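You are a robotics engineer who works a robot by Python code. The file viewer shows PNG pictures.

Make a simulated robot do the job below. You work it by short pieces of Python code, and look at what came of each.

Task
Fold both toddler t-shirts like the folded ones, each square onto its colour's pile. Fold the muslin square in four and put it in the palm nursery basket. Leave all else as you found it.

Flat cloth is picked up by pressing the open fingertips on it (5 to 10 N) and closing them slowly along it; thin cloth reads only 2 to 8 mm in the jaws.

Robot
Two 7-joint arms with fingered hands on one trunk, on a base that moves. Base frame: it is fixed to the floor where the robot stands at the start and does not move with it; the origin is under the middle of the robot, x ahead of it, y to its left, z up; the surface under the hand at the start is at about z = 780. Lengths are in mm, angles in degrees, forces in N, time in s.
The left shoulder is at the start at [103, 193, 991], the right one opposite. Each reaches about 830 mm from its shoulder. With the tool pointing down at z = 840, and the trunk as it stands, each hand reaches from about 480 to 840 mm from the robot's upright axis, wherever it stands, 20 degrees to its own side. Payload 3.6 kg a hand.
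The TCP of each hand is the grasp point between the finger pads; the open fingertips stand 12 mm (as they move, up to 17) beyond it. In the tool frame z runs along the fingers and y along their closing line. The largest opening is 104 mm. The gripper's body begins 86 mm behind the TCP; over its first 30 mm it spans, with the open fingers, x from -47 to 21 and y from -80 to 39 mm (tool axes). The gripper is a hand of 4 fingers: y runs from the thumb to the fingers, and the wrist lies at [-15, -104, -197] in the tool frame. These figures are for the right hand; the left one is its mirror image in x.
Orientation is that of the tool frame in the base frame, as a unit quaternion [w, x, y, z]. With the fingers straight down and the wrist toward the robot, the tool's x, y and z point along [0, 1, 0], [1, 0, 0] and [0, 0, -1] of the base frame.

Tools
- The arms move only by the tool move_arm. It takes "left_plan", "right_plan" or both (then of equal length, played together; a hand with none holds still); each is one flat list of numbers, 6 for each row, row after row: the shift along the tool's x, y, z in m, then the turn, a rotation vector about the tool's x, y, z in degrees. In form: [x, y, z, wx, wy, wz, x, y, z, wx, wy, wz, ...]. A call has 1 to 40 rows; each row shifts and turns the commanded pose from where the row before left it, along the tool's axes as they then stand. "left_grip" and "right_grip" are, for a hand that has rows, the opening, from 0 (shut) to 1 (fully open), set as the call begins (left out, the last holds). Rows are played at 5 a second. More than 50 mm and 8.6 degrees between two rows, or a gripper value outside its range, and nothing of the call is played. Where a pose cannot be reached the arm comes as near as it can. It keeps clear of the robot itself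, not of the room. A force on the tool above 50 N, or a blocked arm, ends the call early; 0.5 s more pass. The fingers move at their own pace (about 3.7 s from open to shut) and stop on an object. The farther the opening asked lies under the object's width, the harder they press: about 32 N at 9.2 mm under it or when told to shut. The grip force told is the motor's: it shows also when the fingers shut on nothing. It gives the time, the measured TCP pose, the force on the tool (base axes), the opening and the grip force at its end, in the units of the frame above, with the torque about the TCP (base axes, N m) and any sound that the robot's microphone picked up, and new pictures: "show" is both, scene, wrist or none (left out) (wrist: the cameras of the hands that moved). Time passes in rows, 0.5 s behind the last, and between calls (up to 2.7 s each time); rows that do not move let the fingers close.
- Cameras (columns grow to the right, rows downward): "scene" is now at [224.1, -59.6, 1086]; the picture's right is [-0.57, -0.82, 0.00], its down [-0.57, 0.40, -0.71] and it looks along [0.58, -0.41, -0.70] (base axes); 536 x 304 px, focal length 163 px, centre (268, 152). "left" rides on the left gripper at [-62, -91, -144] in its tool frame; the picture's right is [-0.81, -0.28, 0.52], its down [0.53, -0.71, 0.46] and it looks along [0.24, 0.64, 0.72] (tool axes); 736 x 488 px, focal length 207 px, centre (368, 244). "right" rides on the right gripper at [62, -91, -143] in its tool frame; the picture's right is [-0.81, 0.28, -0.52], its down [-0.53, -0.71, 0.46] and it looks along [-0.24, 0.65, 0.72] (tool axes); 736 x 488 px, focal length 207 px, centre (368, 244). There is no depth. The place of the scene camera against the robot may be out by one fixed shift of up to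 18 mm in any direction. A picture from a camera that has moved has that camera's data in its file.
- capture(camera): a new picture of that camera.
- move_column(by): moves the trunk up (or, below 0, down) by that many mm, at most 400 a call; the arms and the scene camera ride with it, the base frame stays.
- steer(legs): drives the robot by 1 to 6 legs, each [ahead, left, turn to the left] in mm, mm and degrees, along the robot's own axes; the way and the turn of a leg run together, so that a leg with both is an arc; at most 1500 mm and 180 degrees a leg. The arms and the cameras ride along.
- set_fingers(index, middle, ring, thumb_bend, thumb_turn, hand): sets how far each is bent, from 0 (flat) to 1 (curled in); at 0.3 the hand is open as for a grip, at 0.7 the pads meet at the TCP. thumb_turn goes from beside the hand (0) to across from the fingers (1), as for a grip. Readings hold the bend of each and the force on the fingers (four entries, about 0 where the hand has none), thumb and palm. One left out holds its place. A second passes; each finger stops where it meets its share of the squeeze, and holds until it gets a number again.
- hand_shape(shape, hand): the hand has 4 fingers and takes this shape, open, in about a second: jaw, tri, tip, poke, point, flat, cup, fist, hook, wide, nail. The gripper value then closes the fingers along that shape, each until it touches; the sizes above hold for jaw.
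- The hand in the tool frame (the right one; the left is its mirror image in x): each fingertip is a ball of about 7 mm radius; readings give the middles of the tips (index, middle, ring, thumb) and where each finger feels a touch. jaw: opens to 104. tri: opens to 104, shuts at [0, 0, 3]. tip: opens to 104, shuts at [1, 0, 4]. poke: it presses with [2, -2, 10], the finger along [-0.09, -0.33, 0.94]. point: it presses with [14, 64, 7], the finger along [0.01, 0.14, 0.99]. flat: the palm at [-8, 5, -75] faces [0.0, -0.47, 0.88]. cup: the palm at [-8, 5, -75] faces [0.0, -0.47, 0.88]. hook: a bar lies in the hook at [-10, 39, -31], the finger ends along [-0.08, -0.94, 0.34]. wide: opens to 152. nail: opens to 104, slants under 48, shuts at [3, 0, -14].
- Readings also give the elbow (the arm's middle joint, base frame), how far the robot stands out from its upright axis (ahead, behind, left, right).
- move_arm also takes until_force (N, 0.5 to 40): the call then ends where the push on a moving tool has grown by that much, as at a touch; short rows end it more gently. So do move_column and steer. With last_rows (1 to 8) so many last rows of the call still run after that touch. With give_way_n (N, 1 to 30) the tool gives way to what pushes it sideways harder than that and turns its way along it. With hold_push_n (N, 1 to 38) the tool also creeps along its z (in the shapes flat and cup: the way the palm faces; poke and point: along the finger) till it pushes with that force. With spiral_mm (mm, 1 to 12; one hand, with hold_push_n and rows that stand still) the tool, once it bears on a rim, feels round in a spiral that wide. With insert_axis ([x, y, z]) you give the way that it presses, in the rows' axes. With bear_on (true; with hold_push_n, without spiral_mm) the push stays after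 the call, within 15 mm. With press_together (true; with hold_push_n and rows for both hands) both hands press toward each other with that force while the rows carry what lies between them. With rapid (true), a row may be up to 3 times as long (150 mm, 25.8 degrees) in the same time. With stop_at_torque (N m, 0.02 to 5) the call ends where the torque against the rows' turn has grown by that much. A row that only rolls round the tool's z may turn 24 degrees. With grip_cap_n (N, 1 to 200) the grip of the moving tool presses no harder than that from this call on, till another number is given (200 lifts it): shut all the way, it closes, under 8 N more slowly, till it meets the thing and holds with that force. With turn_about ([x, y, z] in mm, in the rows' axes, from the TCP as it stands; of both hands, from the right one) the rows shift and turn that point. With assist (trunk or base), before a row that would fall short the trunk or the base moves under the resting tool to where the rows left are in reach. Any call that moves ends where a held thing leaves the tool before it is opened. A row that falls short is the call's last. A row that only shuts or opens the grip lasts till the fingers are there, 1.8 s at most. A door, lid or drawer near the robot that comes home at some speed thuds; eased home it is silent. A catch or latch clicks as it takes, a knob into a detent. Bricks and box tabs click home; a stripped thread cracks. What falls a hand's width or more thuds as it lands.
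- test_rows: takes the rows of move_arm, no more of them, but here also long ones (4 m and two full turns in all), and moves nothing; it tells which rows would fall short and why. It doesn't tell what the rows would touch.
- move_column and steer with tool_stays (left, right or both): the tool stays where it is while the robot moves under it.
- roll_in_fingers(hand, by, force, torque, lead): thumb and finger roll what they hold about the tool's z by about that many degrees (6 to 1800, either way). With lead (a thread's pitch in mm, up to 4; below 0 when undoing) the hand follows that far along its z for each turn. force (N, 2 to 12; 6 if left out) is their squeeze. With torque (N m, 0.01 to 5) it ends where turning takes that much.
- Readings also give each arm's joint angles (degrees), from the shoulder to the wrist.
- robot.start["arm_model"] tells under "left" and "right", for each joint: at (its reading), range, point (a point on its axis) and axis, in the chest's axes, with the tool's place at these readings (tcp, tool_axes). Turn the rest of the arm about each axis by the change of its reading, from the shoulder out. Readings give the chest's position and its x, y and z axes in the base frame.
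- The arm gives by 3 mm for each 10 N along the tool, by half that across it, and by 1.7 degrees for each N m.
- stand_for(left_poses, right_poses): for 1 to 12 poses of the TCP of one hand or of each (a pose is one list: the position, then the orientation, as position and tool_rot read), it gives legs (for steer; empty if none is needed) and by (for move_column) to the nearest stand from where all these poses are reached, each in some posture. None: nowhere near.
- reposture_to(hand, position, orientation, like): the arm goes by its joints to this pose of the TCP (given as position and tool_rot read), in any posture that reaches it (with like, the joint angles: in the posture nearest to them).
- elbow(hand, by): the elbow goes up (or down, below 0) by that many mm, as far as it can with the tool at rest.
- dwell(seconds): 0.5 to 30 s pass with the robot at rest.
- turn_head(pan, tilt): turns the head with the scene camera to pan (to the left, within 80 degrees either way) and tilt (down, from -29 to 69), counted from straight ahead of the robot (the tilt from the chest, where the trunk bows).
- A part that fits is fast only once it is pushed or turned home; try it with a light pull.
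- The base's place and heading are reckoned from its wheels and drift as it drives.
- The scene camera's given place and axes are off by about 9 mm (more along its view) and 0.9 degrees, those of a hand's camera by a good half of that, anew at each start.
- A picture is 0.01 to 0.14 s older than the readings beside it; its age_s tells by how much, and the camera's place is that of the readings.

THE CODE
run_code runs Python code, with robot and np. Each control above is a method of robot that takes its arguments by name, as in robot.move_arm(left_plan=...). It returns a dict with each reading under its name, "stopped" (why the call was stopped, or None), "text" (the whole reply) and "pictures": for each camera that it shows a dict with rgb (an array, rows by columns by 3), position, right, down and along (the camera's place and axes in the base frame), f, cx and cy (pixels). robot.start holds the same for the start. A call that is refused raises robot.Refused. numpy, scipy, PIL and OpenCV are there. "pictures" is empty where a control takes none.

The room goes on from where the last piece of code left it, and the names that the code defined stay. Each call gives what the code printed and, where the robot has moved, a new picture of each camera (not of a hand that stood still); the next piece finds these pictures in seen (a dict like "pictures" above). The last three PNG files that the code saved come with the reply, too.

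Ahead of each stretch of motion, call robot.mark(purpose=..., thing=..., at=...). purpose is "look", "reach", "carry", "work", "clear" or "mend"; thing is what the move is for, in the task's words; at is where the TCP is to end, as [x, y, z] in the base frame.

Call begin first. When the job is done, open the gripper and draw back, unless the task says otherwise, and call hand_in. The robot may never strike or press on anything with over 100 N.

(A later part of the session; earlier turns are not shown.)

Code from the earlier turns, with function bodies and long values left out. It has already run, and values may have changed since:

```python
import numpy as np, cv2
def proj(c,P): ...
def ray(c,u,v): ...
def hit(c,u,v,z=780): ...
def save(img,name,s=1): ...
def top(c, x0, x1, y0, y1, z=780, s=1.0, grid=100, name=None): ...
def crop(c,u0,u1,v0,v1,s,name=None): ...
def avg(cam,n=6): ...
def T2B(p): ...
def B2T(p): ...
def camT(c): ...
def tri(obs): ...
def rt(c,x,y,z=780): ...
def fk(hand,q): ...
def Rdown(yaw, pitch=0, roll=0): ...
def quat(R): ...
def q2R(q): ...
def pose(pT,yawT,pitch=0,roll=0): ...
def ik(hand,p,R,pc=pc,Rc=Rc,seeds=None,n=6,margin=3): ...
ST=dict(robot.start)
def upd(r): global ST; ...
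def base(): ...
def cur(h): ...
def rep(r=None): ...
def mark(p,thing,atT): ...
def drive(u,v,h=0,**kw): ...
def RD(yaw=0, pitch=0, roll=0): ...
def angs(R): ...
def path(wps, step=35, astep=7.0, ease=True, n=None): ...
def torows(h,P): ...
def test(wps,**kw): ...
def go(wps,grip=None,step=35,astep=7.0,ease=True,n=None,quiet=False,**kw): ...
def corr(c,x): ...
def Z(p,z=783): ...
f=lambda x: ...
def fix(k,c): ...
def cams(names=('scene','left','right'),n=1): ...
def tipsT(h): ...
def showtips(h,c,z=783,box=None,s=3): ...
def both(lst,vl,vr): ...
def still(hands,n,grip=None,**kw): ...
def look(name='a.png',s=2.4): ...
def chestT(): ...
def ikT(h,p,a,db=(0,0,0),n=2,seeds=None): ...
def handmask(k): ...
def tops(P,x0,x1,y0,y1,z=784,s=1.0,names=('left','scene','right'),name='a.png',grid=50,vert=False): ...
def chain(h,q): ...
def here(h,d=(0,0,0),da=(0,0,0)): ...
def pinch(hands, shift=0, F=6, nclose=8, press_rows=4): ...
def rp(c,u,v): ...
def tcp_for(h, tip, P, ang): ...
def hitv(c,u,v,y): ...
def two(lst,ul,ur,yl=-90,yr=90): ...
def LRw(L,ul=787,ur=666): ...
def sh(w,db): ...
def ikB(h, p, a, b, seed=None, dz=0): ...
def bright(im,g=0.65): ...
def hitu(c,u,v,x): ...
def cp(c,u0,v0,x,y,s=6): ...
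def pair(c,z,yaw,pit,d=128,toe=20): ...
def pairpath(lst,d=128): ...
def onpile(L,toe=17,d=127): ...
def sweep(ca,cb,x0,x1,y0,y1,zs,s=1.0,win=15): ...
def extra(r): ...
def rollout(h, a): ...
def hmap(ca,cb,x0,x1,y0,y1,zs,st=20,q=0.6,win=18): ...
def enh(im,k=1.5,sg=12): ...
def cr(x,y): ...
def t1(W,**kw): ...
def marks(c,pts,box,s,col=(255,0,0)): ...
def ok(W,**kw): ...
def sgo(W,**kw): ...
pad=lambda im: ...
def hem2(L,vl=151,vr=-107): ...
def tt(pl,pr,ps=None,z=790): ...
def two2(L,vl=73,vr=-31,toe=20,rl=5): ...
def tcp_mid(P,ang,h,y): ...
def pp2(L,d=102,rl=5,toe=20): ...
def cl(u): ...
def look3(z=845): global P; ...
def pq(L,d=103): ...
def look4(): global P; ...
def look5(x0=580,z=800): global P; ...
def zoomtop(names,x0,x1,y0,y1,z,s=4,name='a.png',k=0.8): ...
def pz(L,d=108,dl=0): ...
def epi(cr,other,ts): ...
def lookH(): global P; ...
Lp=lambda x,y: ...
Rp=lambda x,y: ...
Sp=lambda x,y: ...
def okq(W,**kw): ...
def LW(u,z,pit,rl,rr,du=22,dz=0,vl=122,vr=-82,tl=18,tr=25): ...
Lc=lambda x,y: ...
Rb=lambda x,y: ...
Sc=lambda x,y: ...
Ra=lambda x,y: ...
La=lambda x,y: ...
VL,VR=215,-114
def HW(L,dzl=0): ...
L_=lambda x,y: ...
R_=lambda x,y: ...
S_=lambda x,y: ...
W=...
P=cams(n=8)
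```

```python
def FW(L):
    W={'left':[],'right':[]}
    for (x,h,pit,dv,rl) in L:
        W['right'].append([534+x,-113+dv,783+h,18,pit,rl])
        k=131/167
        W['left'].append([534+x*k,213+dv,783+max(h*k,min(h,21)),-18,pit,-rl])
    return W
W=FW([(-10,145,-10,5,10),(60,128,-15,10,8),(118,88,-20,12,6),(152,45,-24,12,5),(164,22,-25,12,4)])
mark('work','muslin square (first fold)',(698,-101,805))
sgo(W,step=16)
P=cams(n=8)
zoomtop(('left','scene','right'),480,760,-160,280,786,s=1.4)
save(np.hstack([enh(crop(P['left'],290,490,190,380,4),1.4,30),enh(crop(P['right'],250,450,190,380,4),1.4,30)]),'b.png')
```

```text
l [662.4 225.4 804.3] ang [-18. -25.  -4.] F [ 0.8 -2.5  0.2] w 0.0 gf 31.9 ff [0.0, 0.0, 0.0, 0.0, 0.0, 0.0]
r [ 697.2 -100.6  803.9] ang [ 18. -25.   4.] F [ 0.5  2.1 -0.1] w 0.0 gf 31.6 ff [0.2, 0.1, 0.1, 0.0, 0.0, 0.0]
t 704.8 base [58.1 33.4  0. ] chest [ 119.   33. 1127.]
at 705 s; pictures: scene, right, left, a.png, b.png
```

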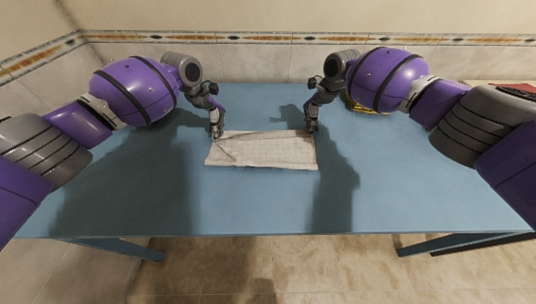

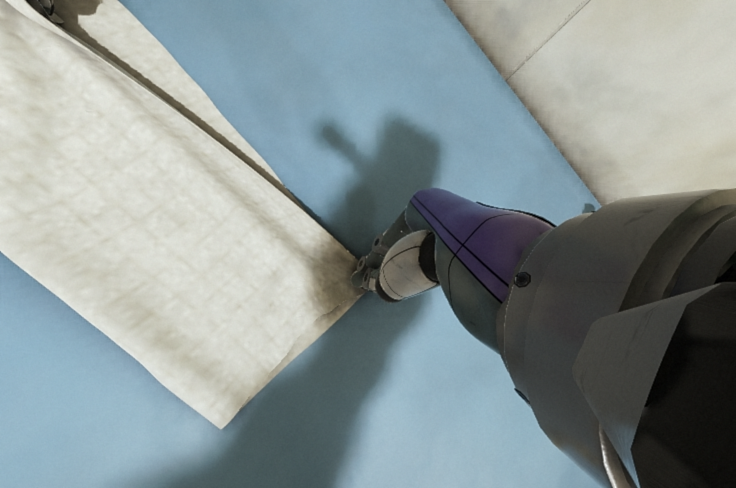

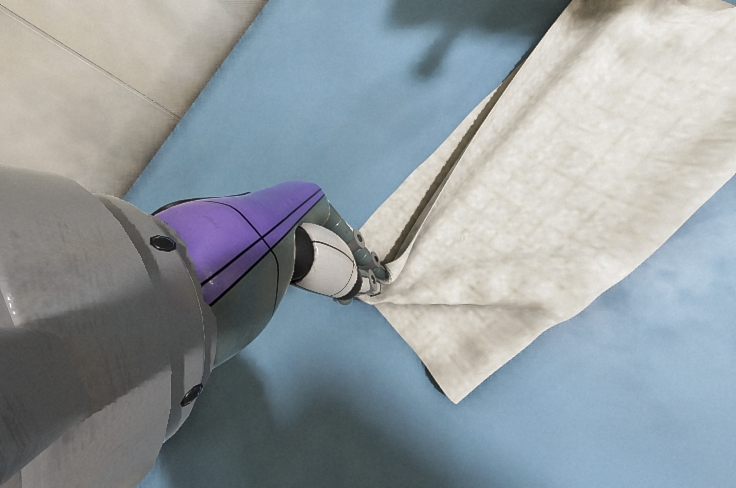

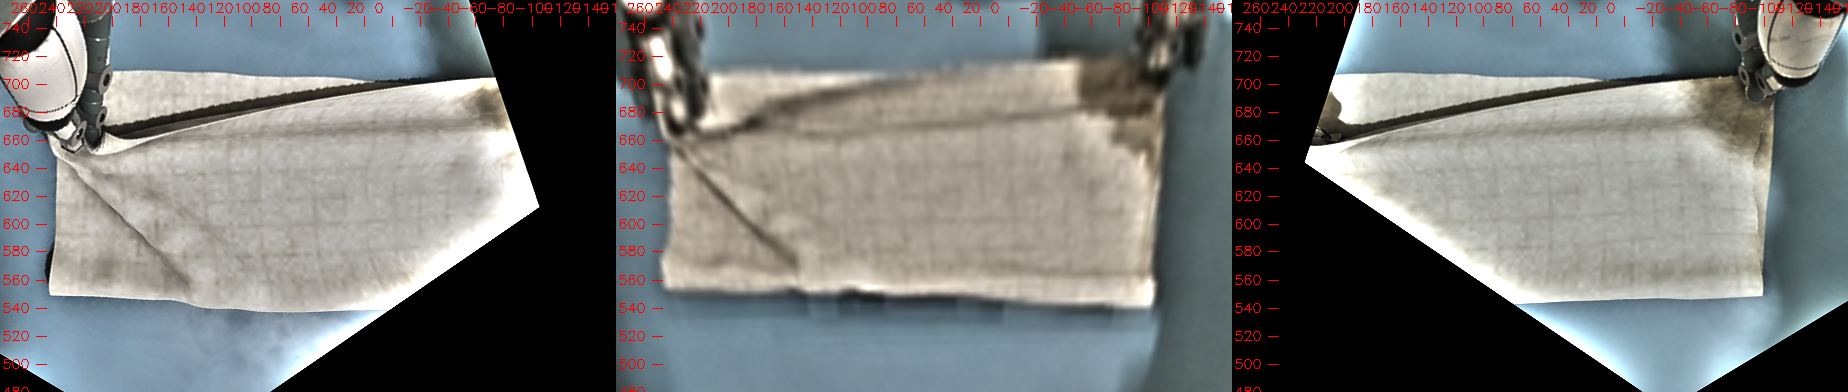

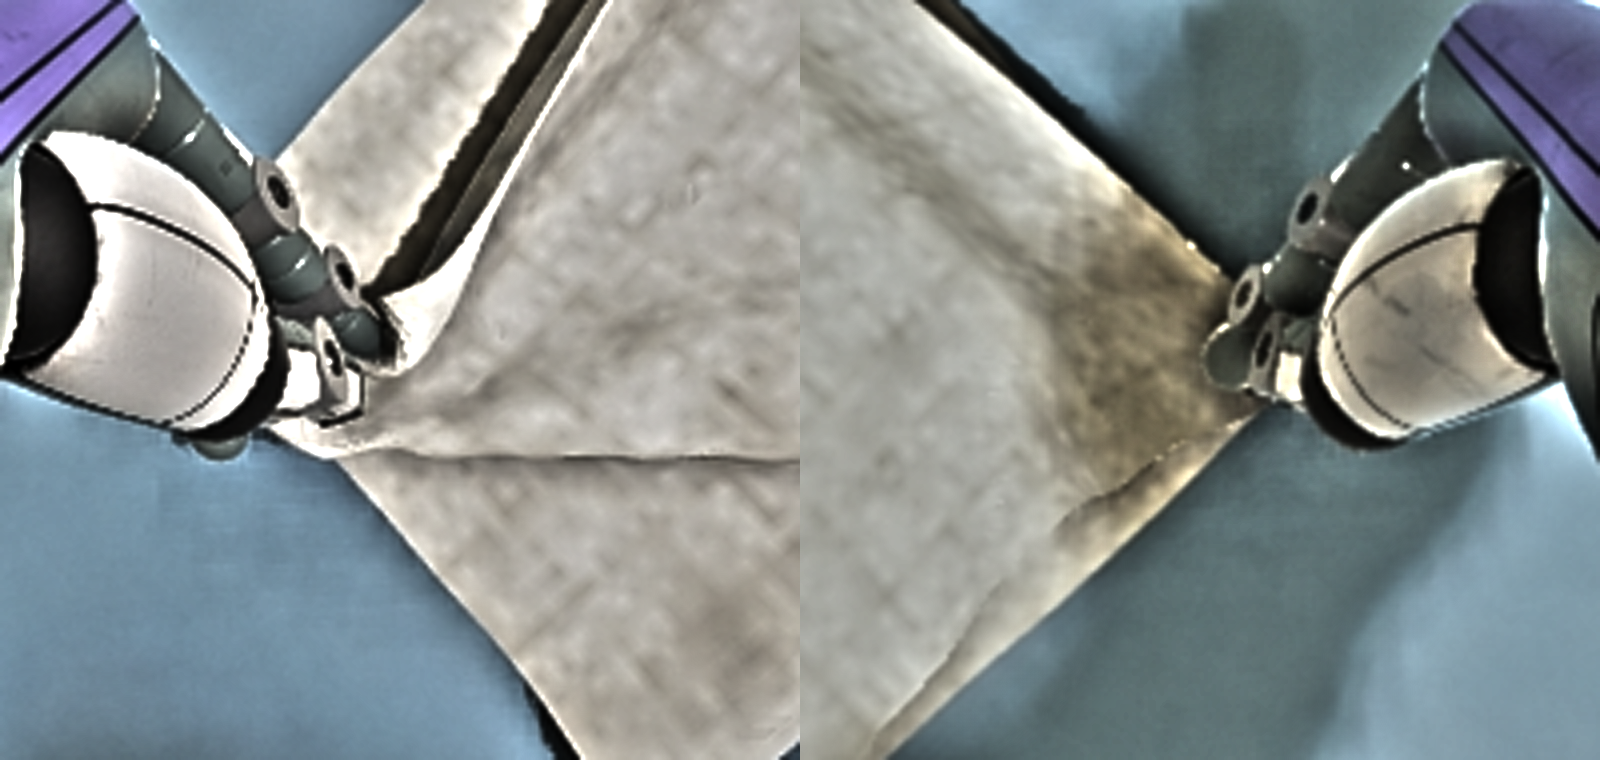

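```python
mark('work','muslin square (first fold)',(735,232,800))
W={'left':[[663,224,802,-18,-17,-3],[668,224,800,-15,-6,-2],[690,226,798,-12,4,0],[735,230,798.5,-12,8,0],[742,240,850,-18,2,-5]],
   'right':[[698,-101,803,18,-24,4],[699,-104,802,18,-22,4],[700,-107,800,18,-20,4],[700,-107,799,18,-20,4],[700,-107,799,18,-20,4]]}
sgo(W,grip={'left':0.16,'right':None},step=8,astep=3.5)
P=cams(n=8)
zoomtop(('left','scene','right'),480,760,-160,280,786,s=1.4)
save(np.hstack([enh(crop(P['left'],290,590,190,440,3),1.4,30),enh(crop(P['right'],150,450,190,440,3),1.4,30)]),'b.png')
```

```text
l [742.4 241.  850.4] ang [-18.   2.  -5.] F [ 0.5 -0.5  0.1] w 16.7 gf 0.0 ff [0.1, 0.0, 0.0, 0.0, 0.0, 0.0]
r [ 699.8 -107.4  798.6] ang [ 18. -20.   4.] F [ 0.4 -0.2 -0.4] w 0.0 gf 32.1 ff [0.1, 0.1, 0.1, 0.1, 0.0, 0.0]
t 709.9 base [58.1 33.4  0. ] chest [ 119.   33. 1128.]
at 710 s; pictures: scene, right, left, a.png, b.png
```

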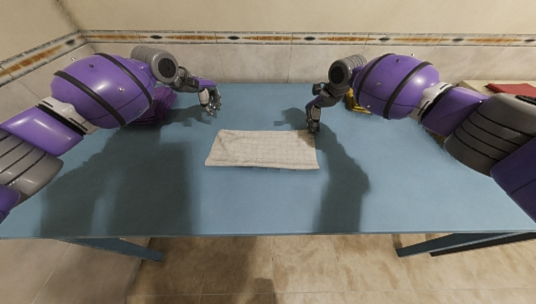

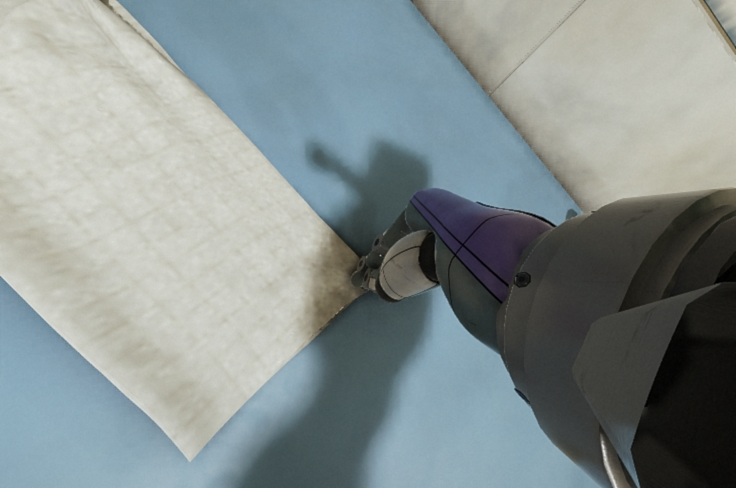

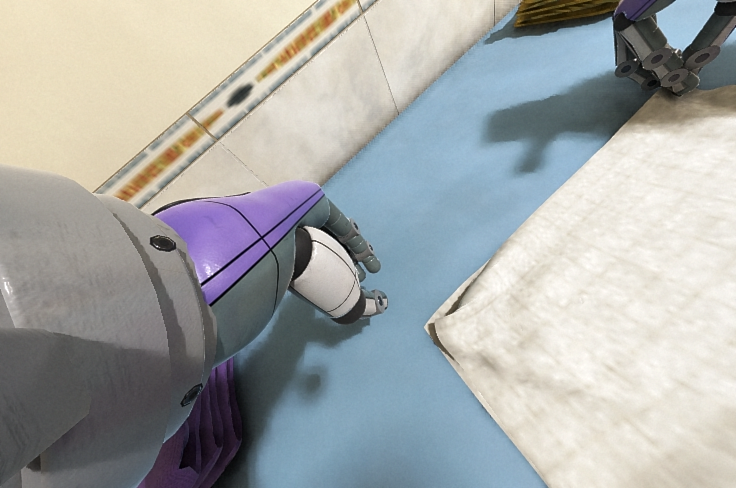

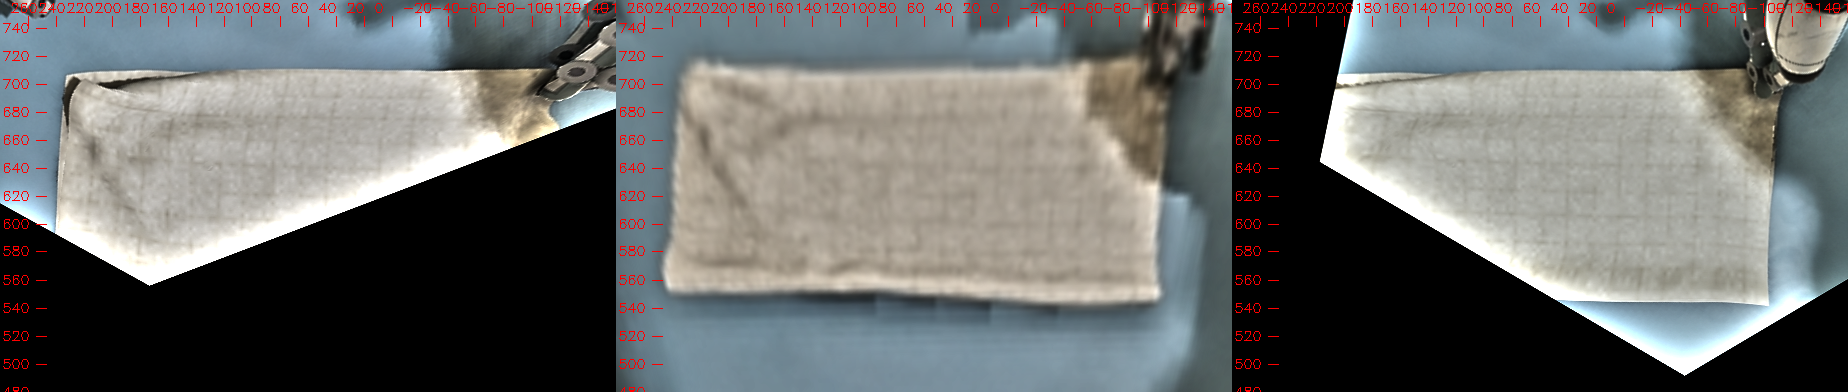

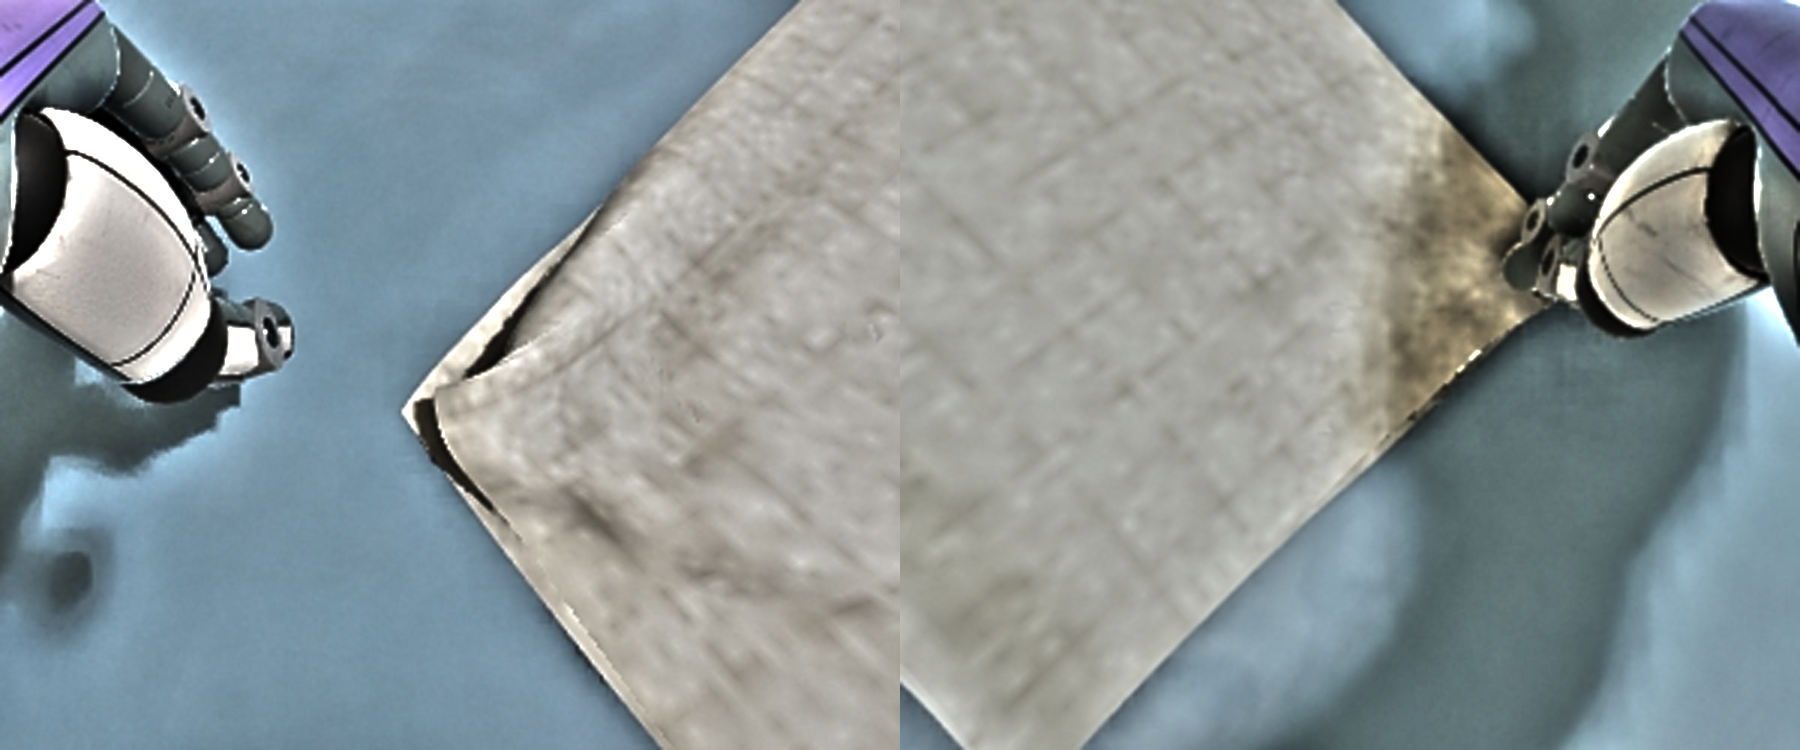

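```python
mark('clear','muslin square',(730,-130,880))
W={'right':[[701,-107,800,18,-14,3],[708,-108,800,16,-3,2],[735,-116,803,15,4,2],[725,-125,880,15,0,5]]}
sgo(W,grip=0.16,step=10,astep=4)
P=cams(n=8)
zoomtop(('left','scene','right'),480,760,-160,280,786,s=1.4)
print([l for l in ST['text'].split('\n') if 'stands out' in l or 'ahead' in l][:3] if 'text' in ST else [k for k in ST if 'stand' in k or 'out' in k])
```

```text
l [742.3 240.8 849.7] ang [-18.   2.  -4.] F [ 0.6 -0.5  0. ] w 16.7 gf 0.1 ff [0.0, 0.0, 0.0, 0.0, 0.0, 0.1]
r [ 725.1 -124.6  880.3] ang [15.  0.  5.] F [ 0.1 -0.2 -0.2] w 16.5 gf 0.1 ff [0.0, 0.0, 0.0, 0.0, 0.0, 0.0]
t 713.8 base [58.1 33.4  0. ] chest [ 119.   33. 1128.]
['stands out: [670.0, 300.0, 360.0, 530.0]']
at 714 s; pictures: scene, right, a.png
```

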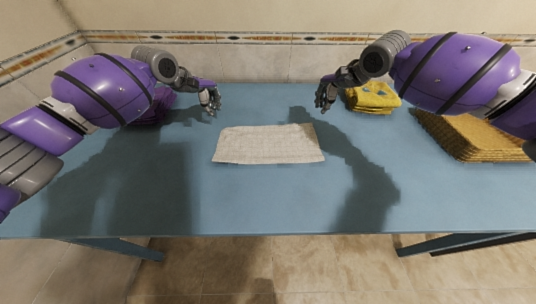

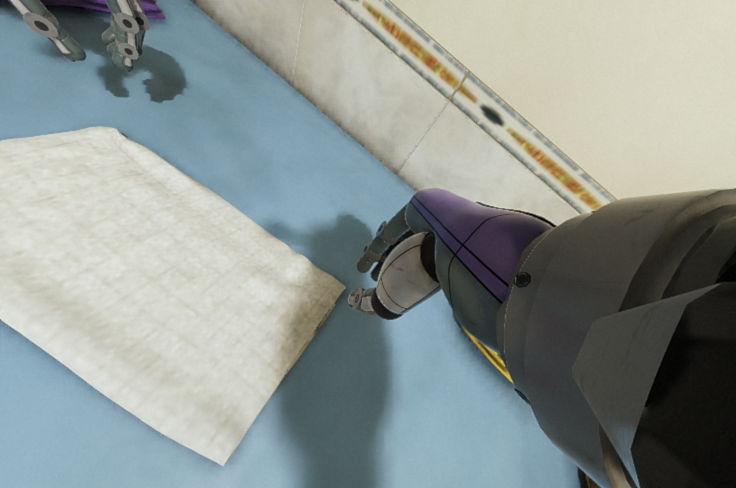

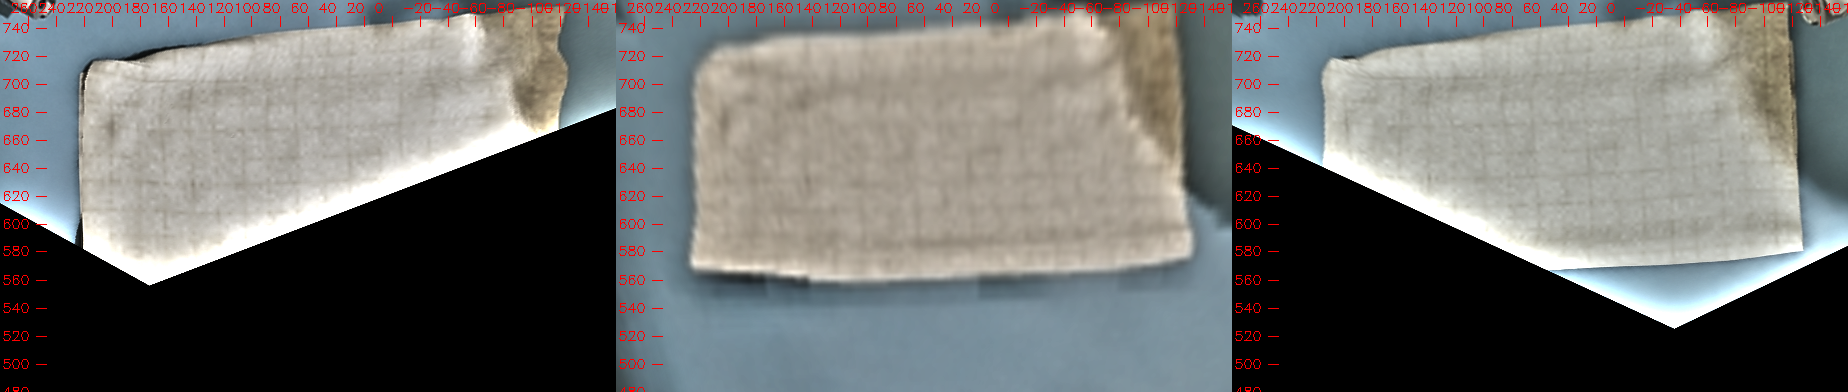

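```python
P=cams(n=16)
zoomtop(('scene',),540,790,-160,250,786,s=4,k=1.6,name='c.png')
save(np.vstack([enh(top(P['left'],640,790,-160,250,z=785,s=4,grid=0),2.0,25),enh(top(P['right'],550,790,-160,250,z=785,s=4,grid=0),2.0,25)]),'a.png')
save(np.hstack([enh(np.asarray(P['left']['rgb']).astype(np.uint8)[40:488,380:736],1.8,12),enh(np.asarray(P['right']['rgb']).astype(np.uint8)[40:488,0:400],1.8,12)]).repeat(2,0).repeat(2,1),'b.png')
```

```text
at 714 s; pictures: c.png, a.png, b.png
```

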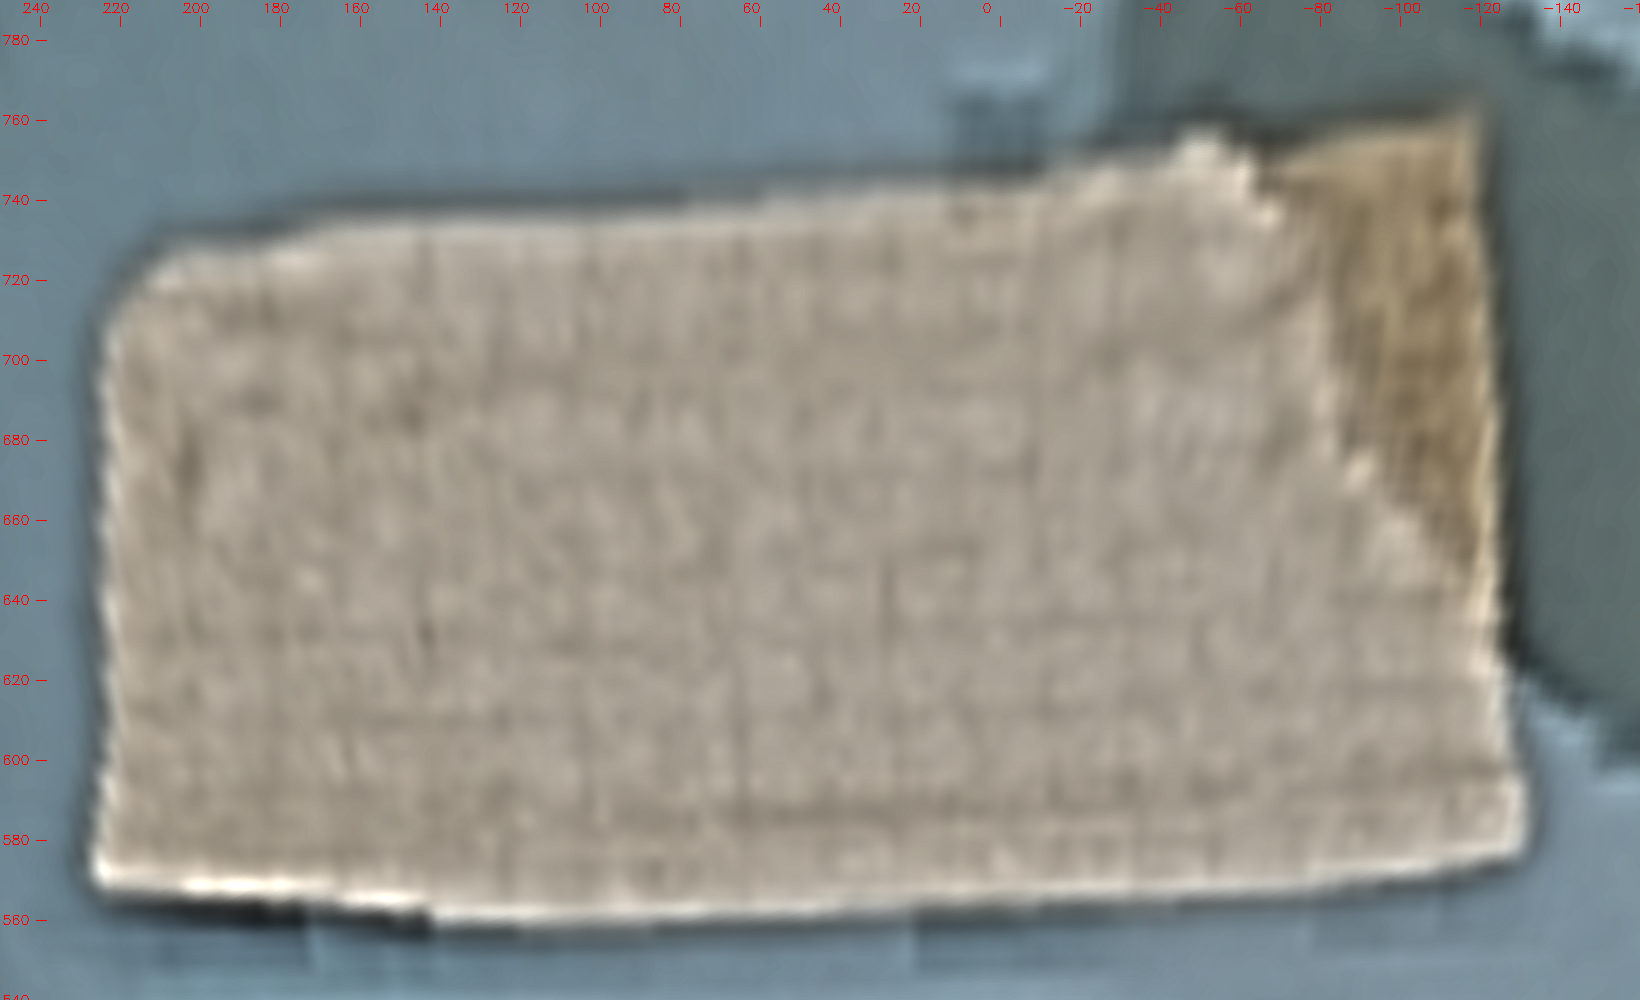

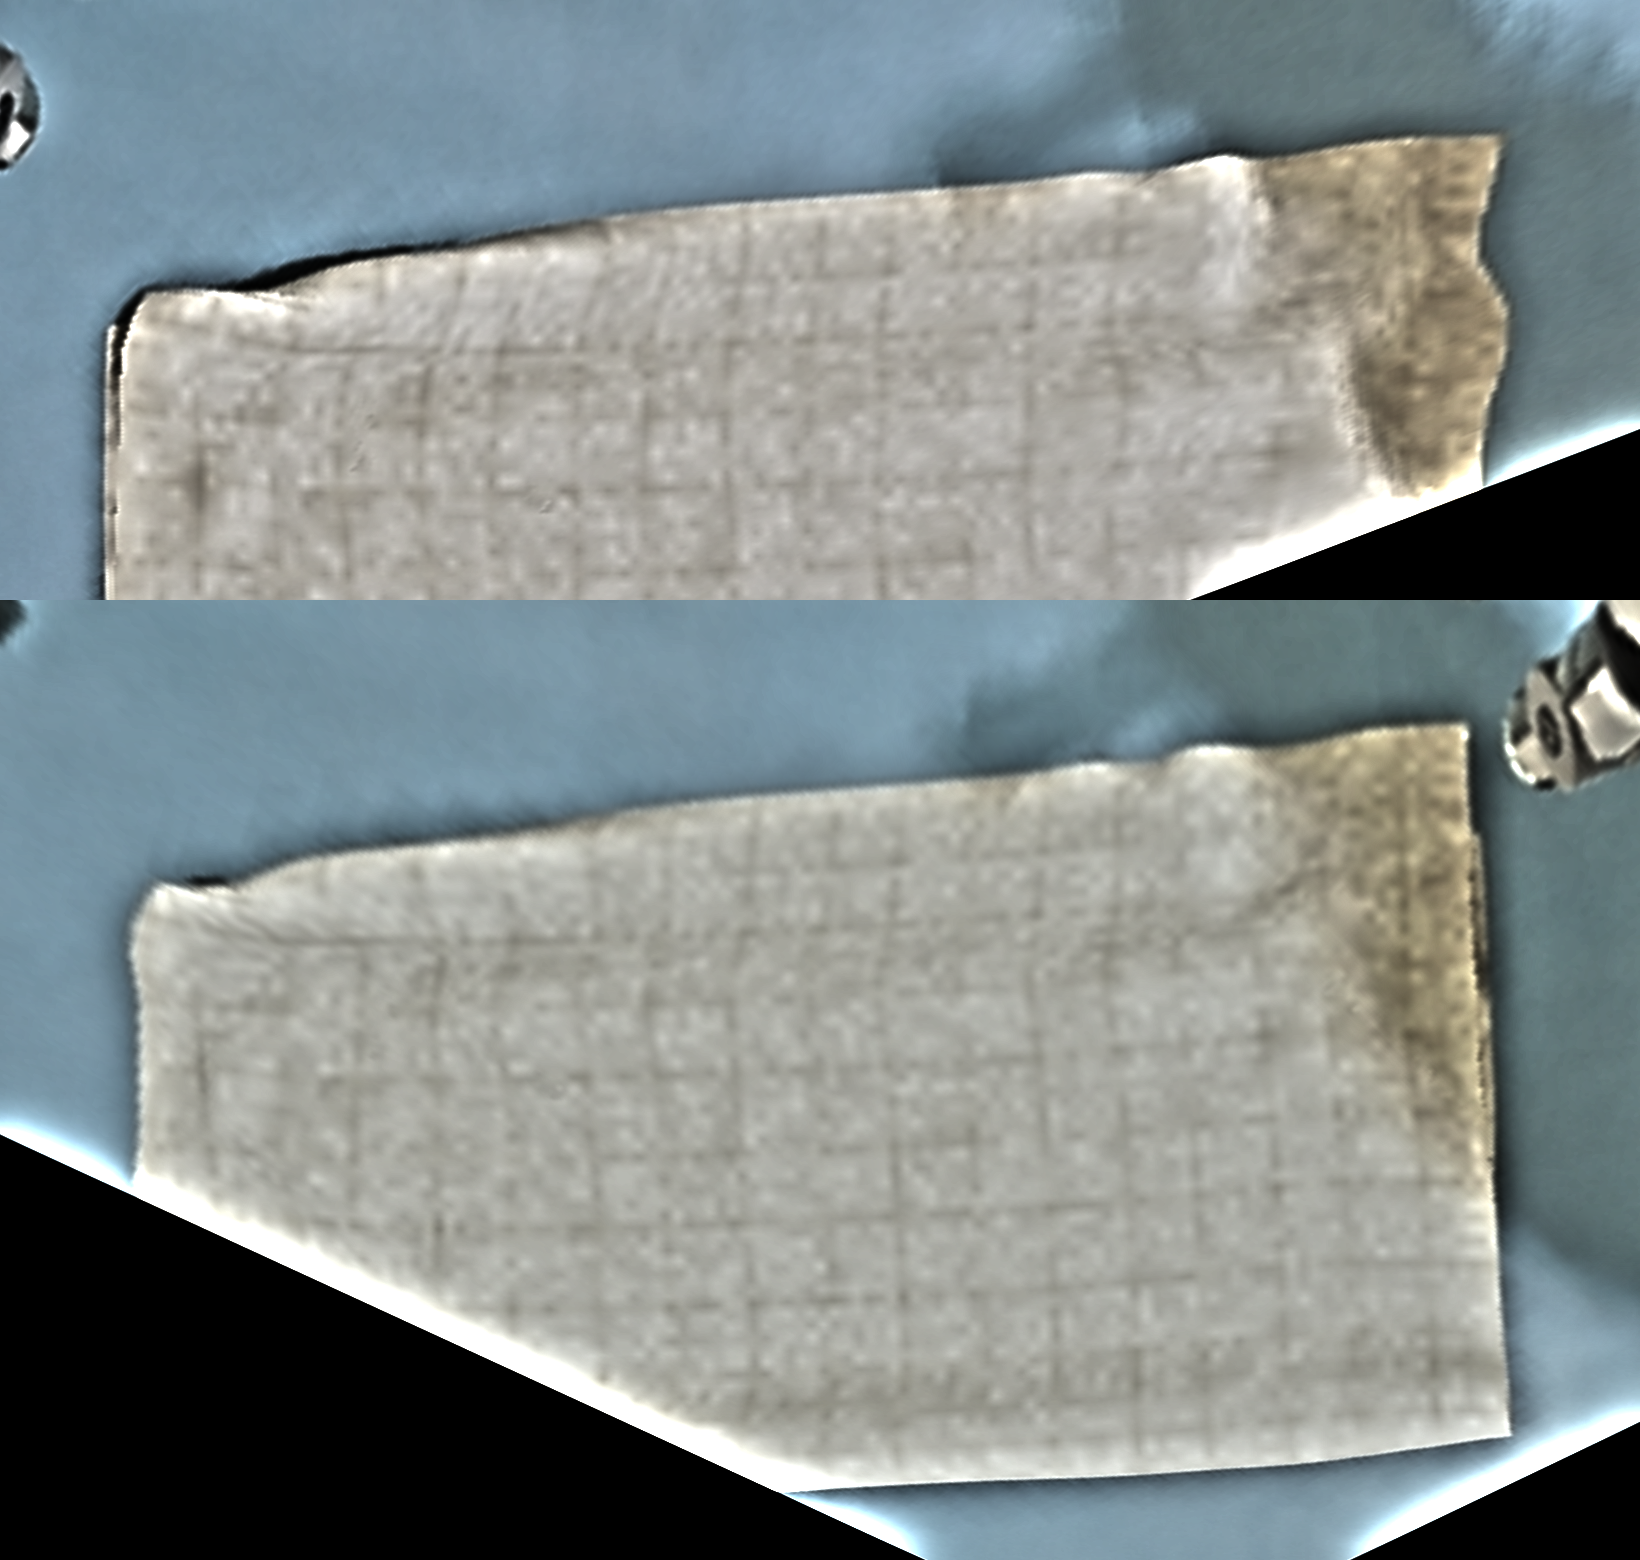

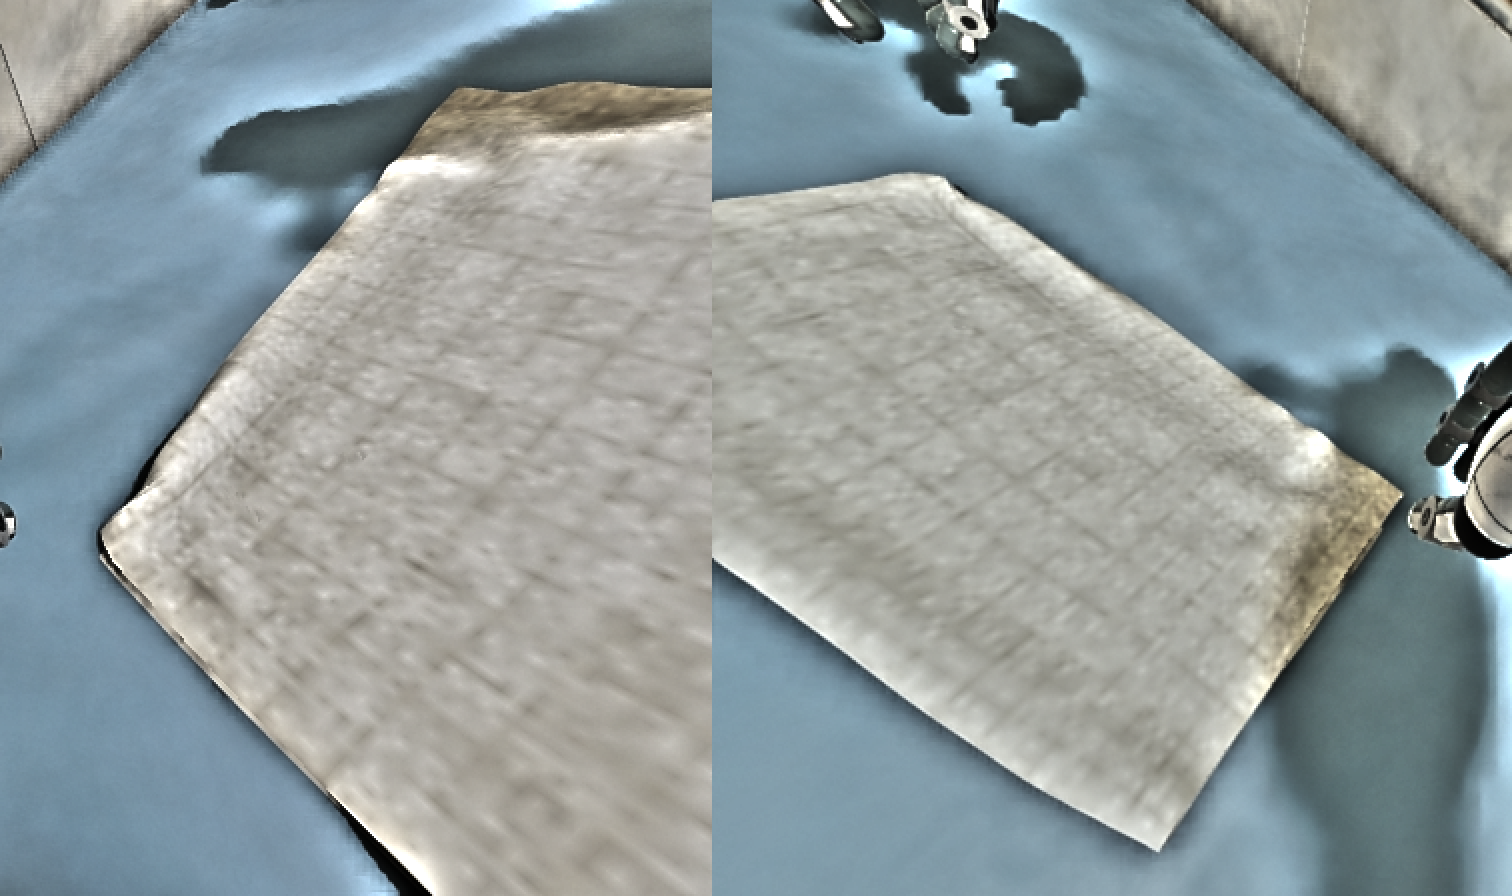

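```python
aR=(8,-12,0)
pr=tcp_for('right',1,(604,-55,797),aR)
print(np.round(pr,1))
mark('mend','muslin square (even up the layers)',pr[:3])
sgo({'right':[[pr[0]+25,pr[1]-15,845,10,-8,2],[pr[0],pr[1],806]+list(aR)]},step=20)
sgo({'right':[[pr[0],pr[1],792]+list(aR)]},step=2,ease=False,until_force=1.2)
p=cur('right')[0]
sgo({'right':[[p[0]-21,p[1]-1,p[2]]+list(aR)]},step=5)
P=cams(n=12)
save(np.vstack([enh(top(P['left'],640,790,-160,250,z=785,s=4,grid=0),2.0,25),enh(top(P['right'],540,790,-160,250,z=785,s=4,grid=0),2.0,25)]),'a.png')
zoomtop(('scene',),530,790,-160,250,786,s=4,k=1.6,name='c.png')
```

```text
[589.3 -45.9 803.8   8.  -12.    0. ]
l [742.3 240.8 849.7] ang [-18.   2.  -4.] F [ 0.5 -0.5  0. ] w 16.7 gf 0.1 ff [0.1, 0.0, 0.1, 0.1, 0.0, 0.0]
r [589.  -46.  805.3] ang [  8. -12.  -0.] F [ 0.2 -0.2 -0.1] w 16.5 gf 0.0 ff [0.0, 0.1, 0.1, 0.0, 0.0, 0.1]
t 716.6 base [58.1 33.4  0. ] chest [ 119.   34. 1128.]
STOPPED: stopped in row 7 (right hand): the force on the tool changed by as much as was asked; the commanded pose now lies on the row's line, as far along as the tool got
l [742.3 240.8 849.7] ang [-18.   2.  -4.] F [ 0.5 -0.6  0. ] w 16.7 gf 0.1 ff [0.0, 0.0, 0.0, 0.1, 0.1, 0.0]
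r [589.7 -46.4 796.1] ang [  8. -12.  -0.] F [ 0.8 -0.1  0.6] w 16.7 gf 0.1 ff [0.0, 0.0, 0.0, 0.0, 0.0, 0.0]
t 718.5 base [58.1 33.4  0. ] chest [ 119.   33. 1128.]
l [742.3 240.8 849.7] ang [-18.   2.  -4.] F [ 0.4 -0.6  0. ] w 16.7 gf 0.0 ff [0.1, 0.0, 0.0, 0.1, 0.1, 0.1]
r [568.8 -46.6 796.5] ang [  8. -12.  -0.] F [ 0.6 -0.3  0. ] w 16.7 gf 0.2 ff [0.1, 0.0, 0.0, 0.0, 0.0, 0.0]
t 720.1 base [58.1 33.4  0. ] chest [ 119.   33. 1128.]
at 720 s; pictures: scene, right, a.png, c.png
```

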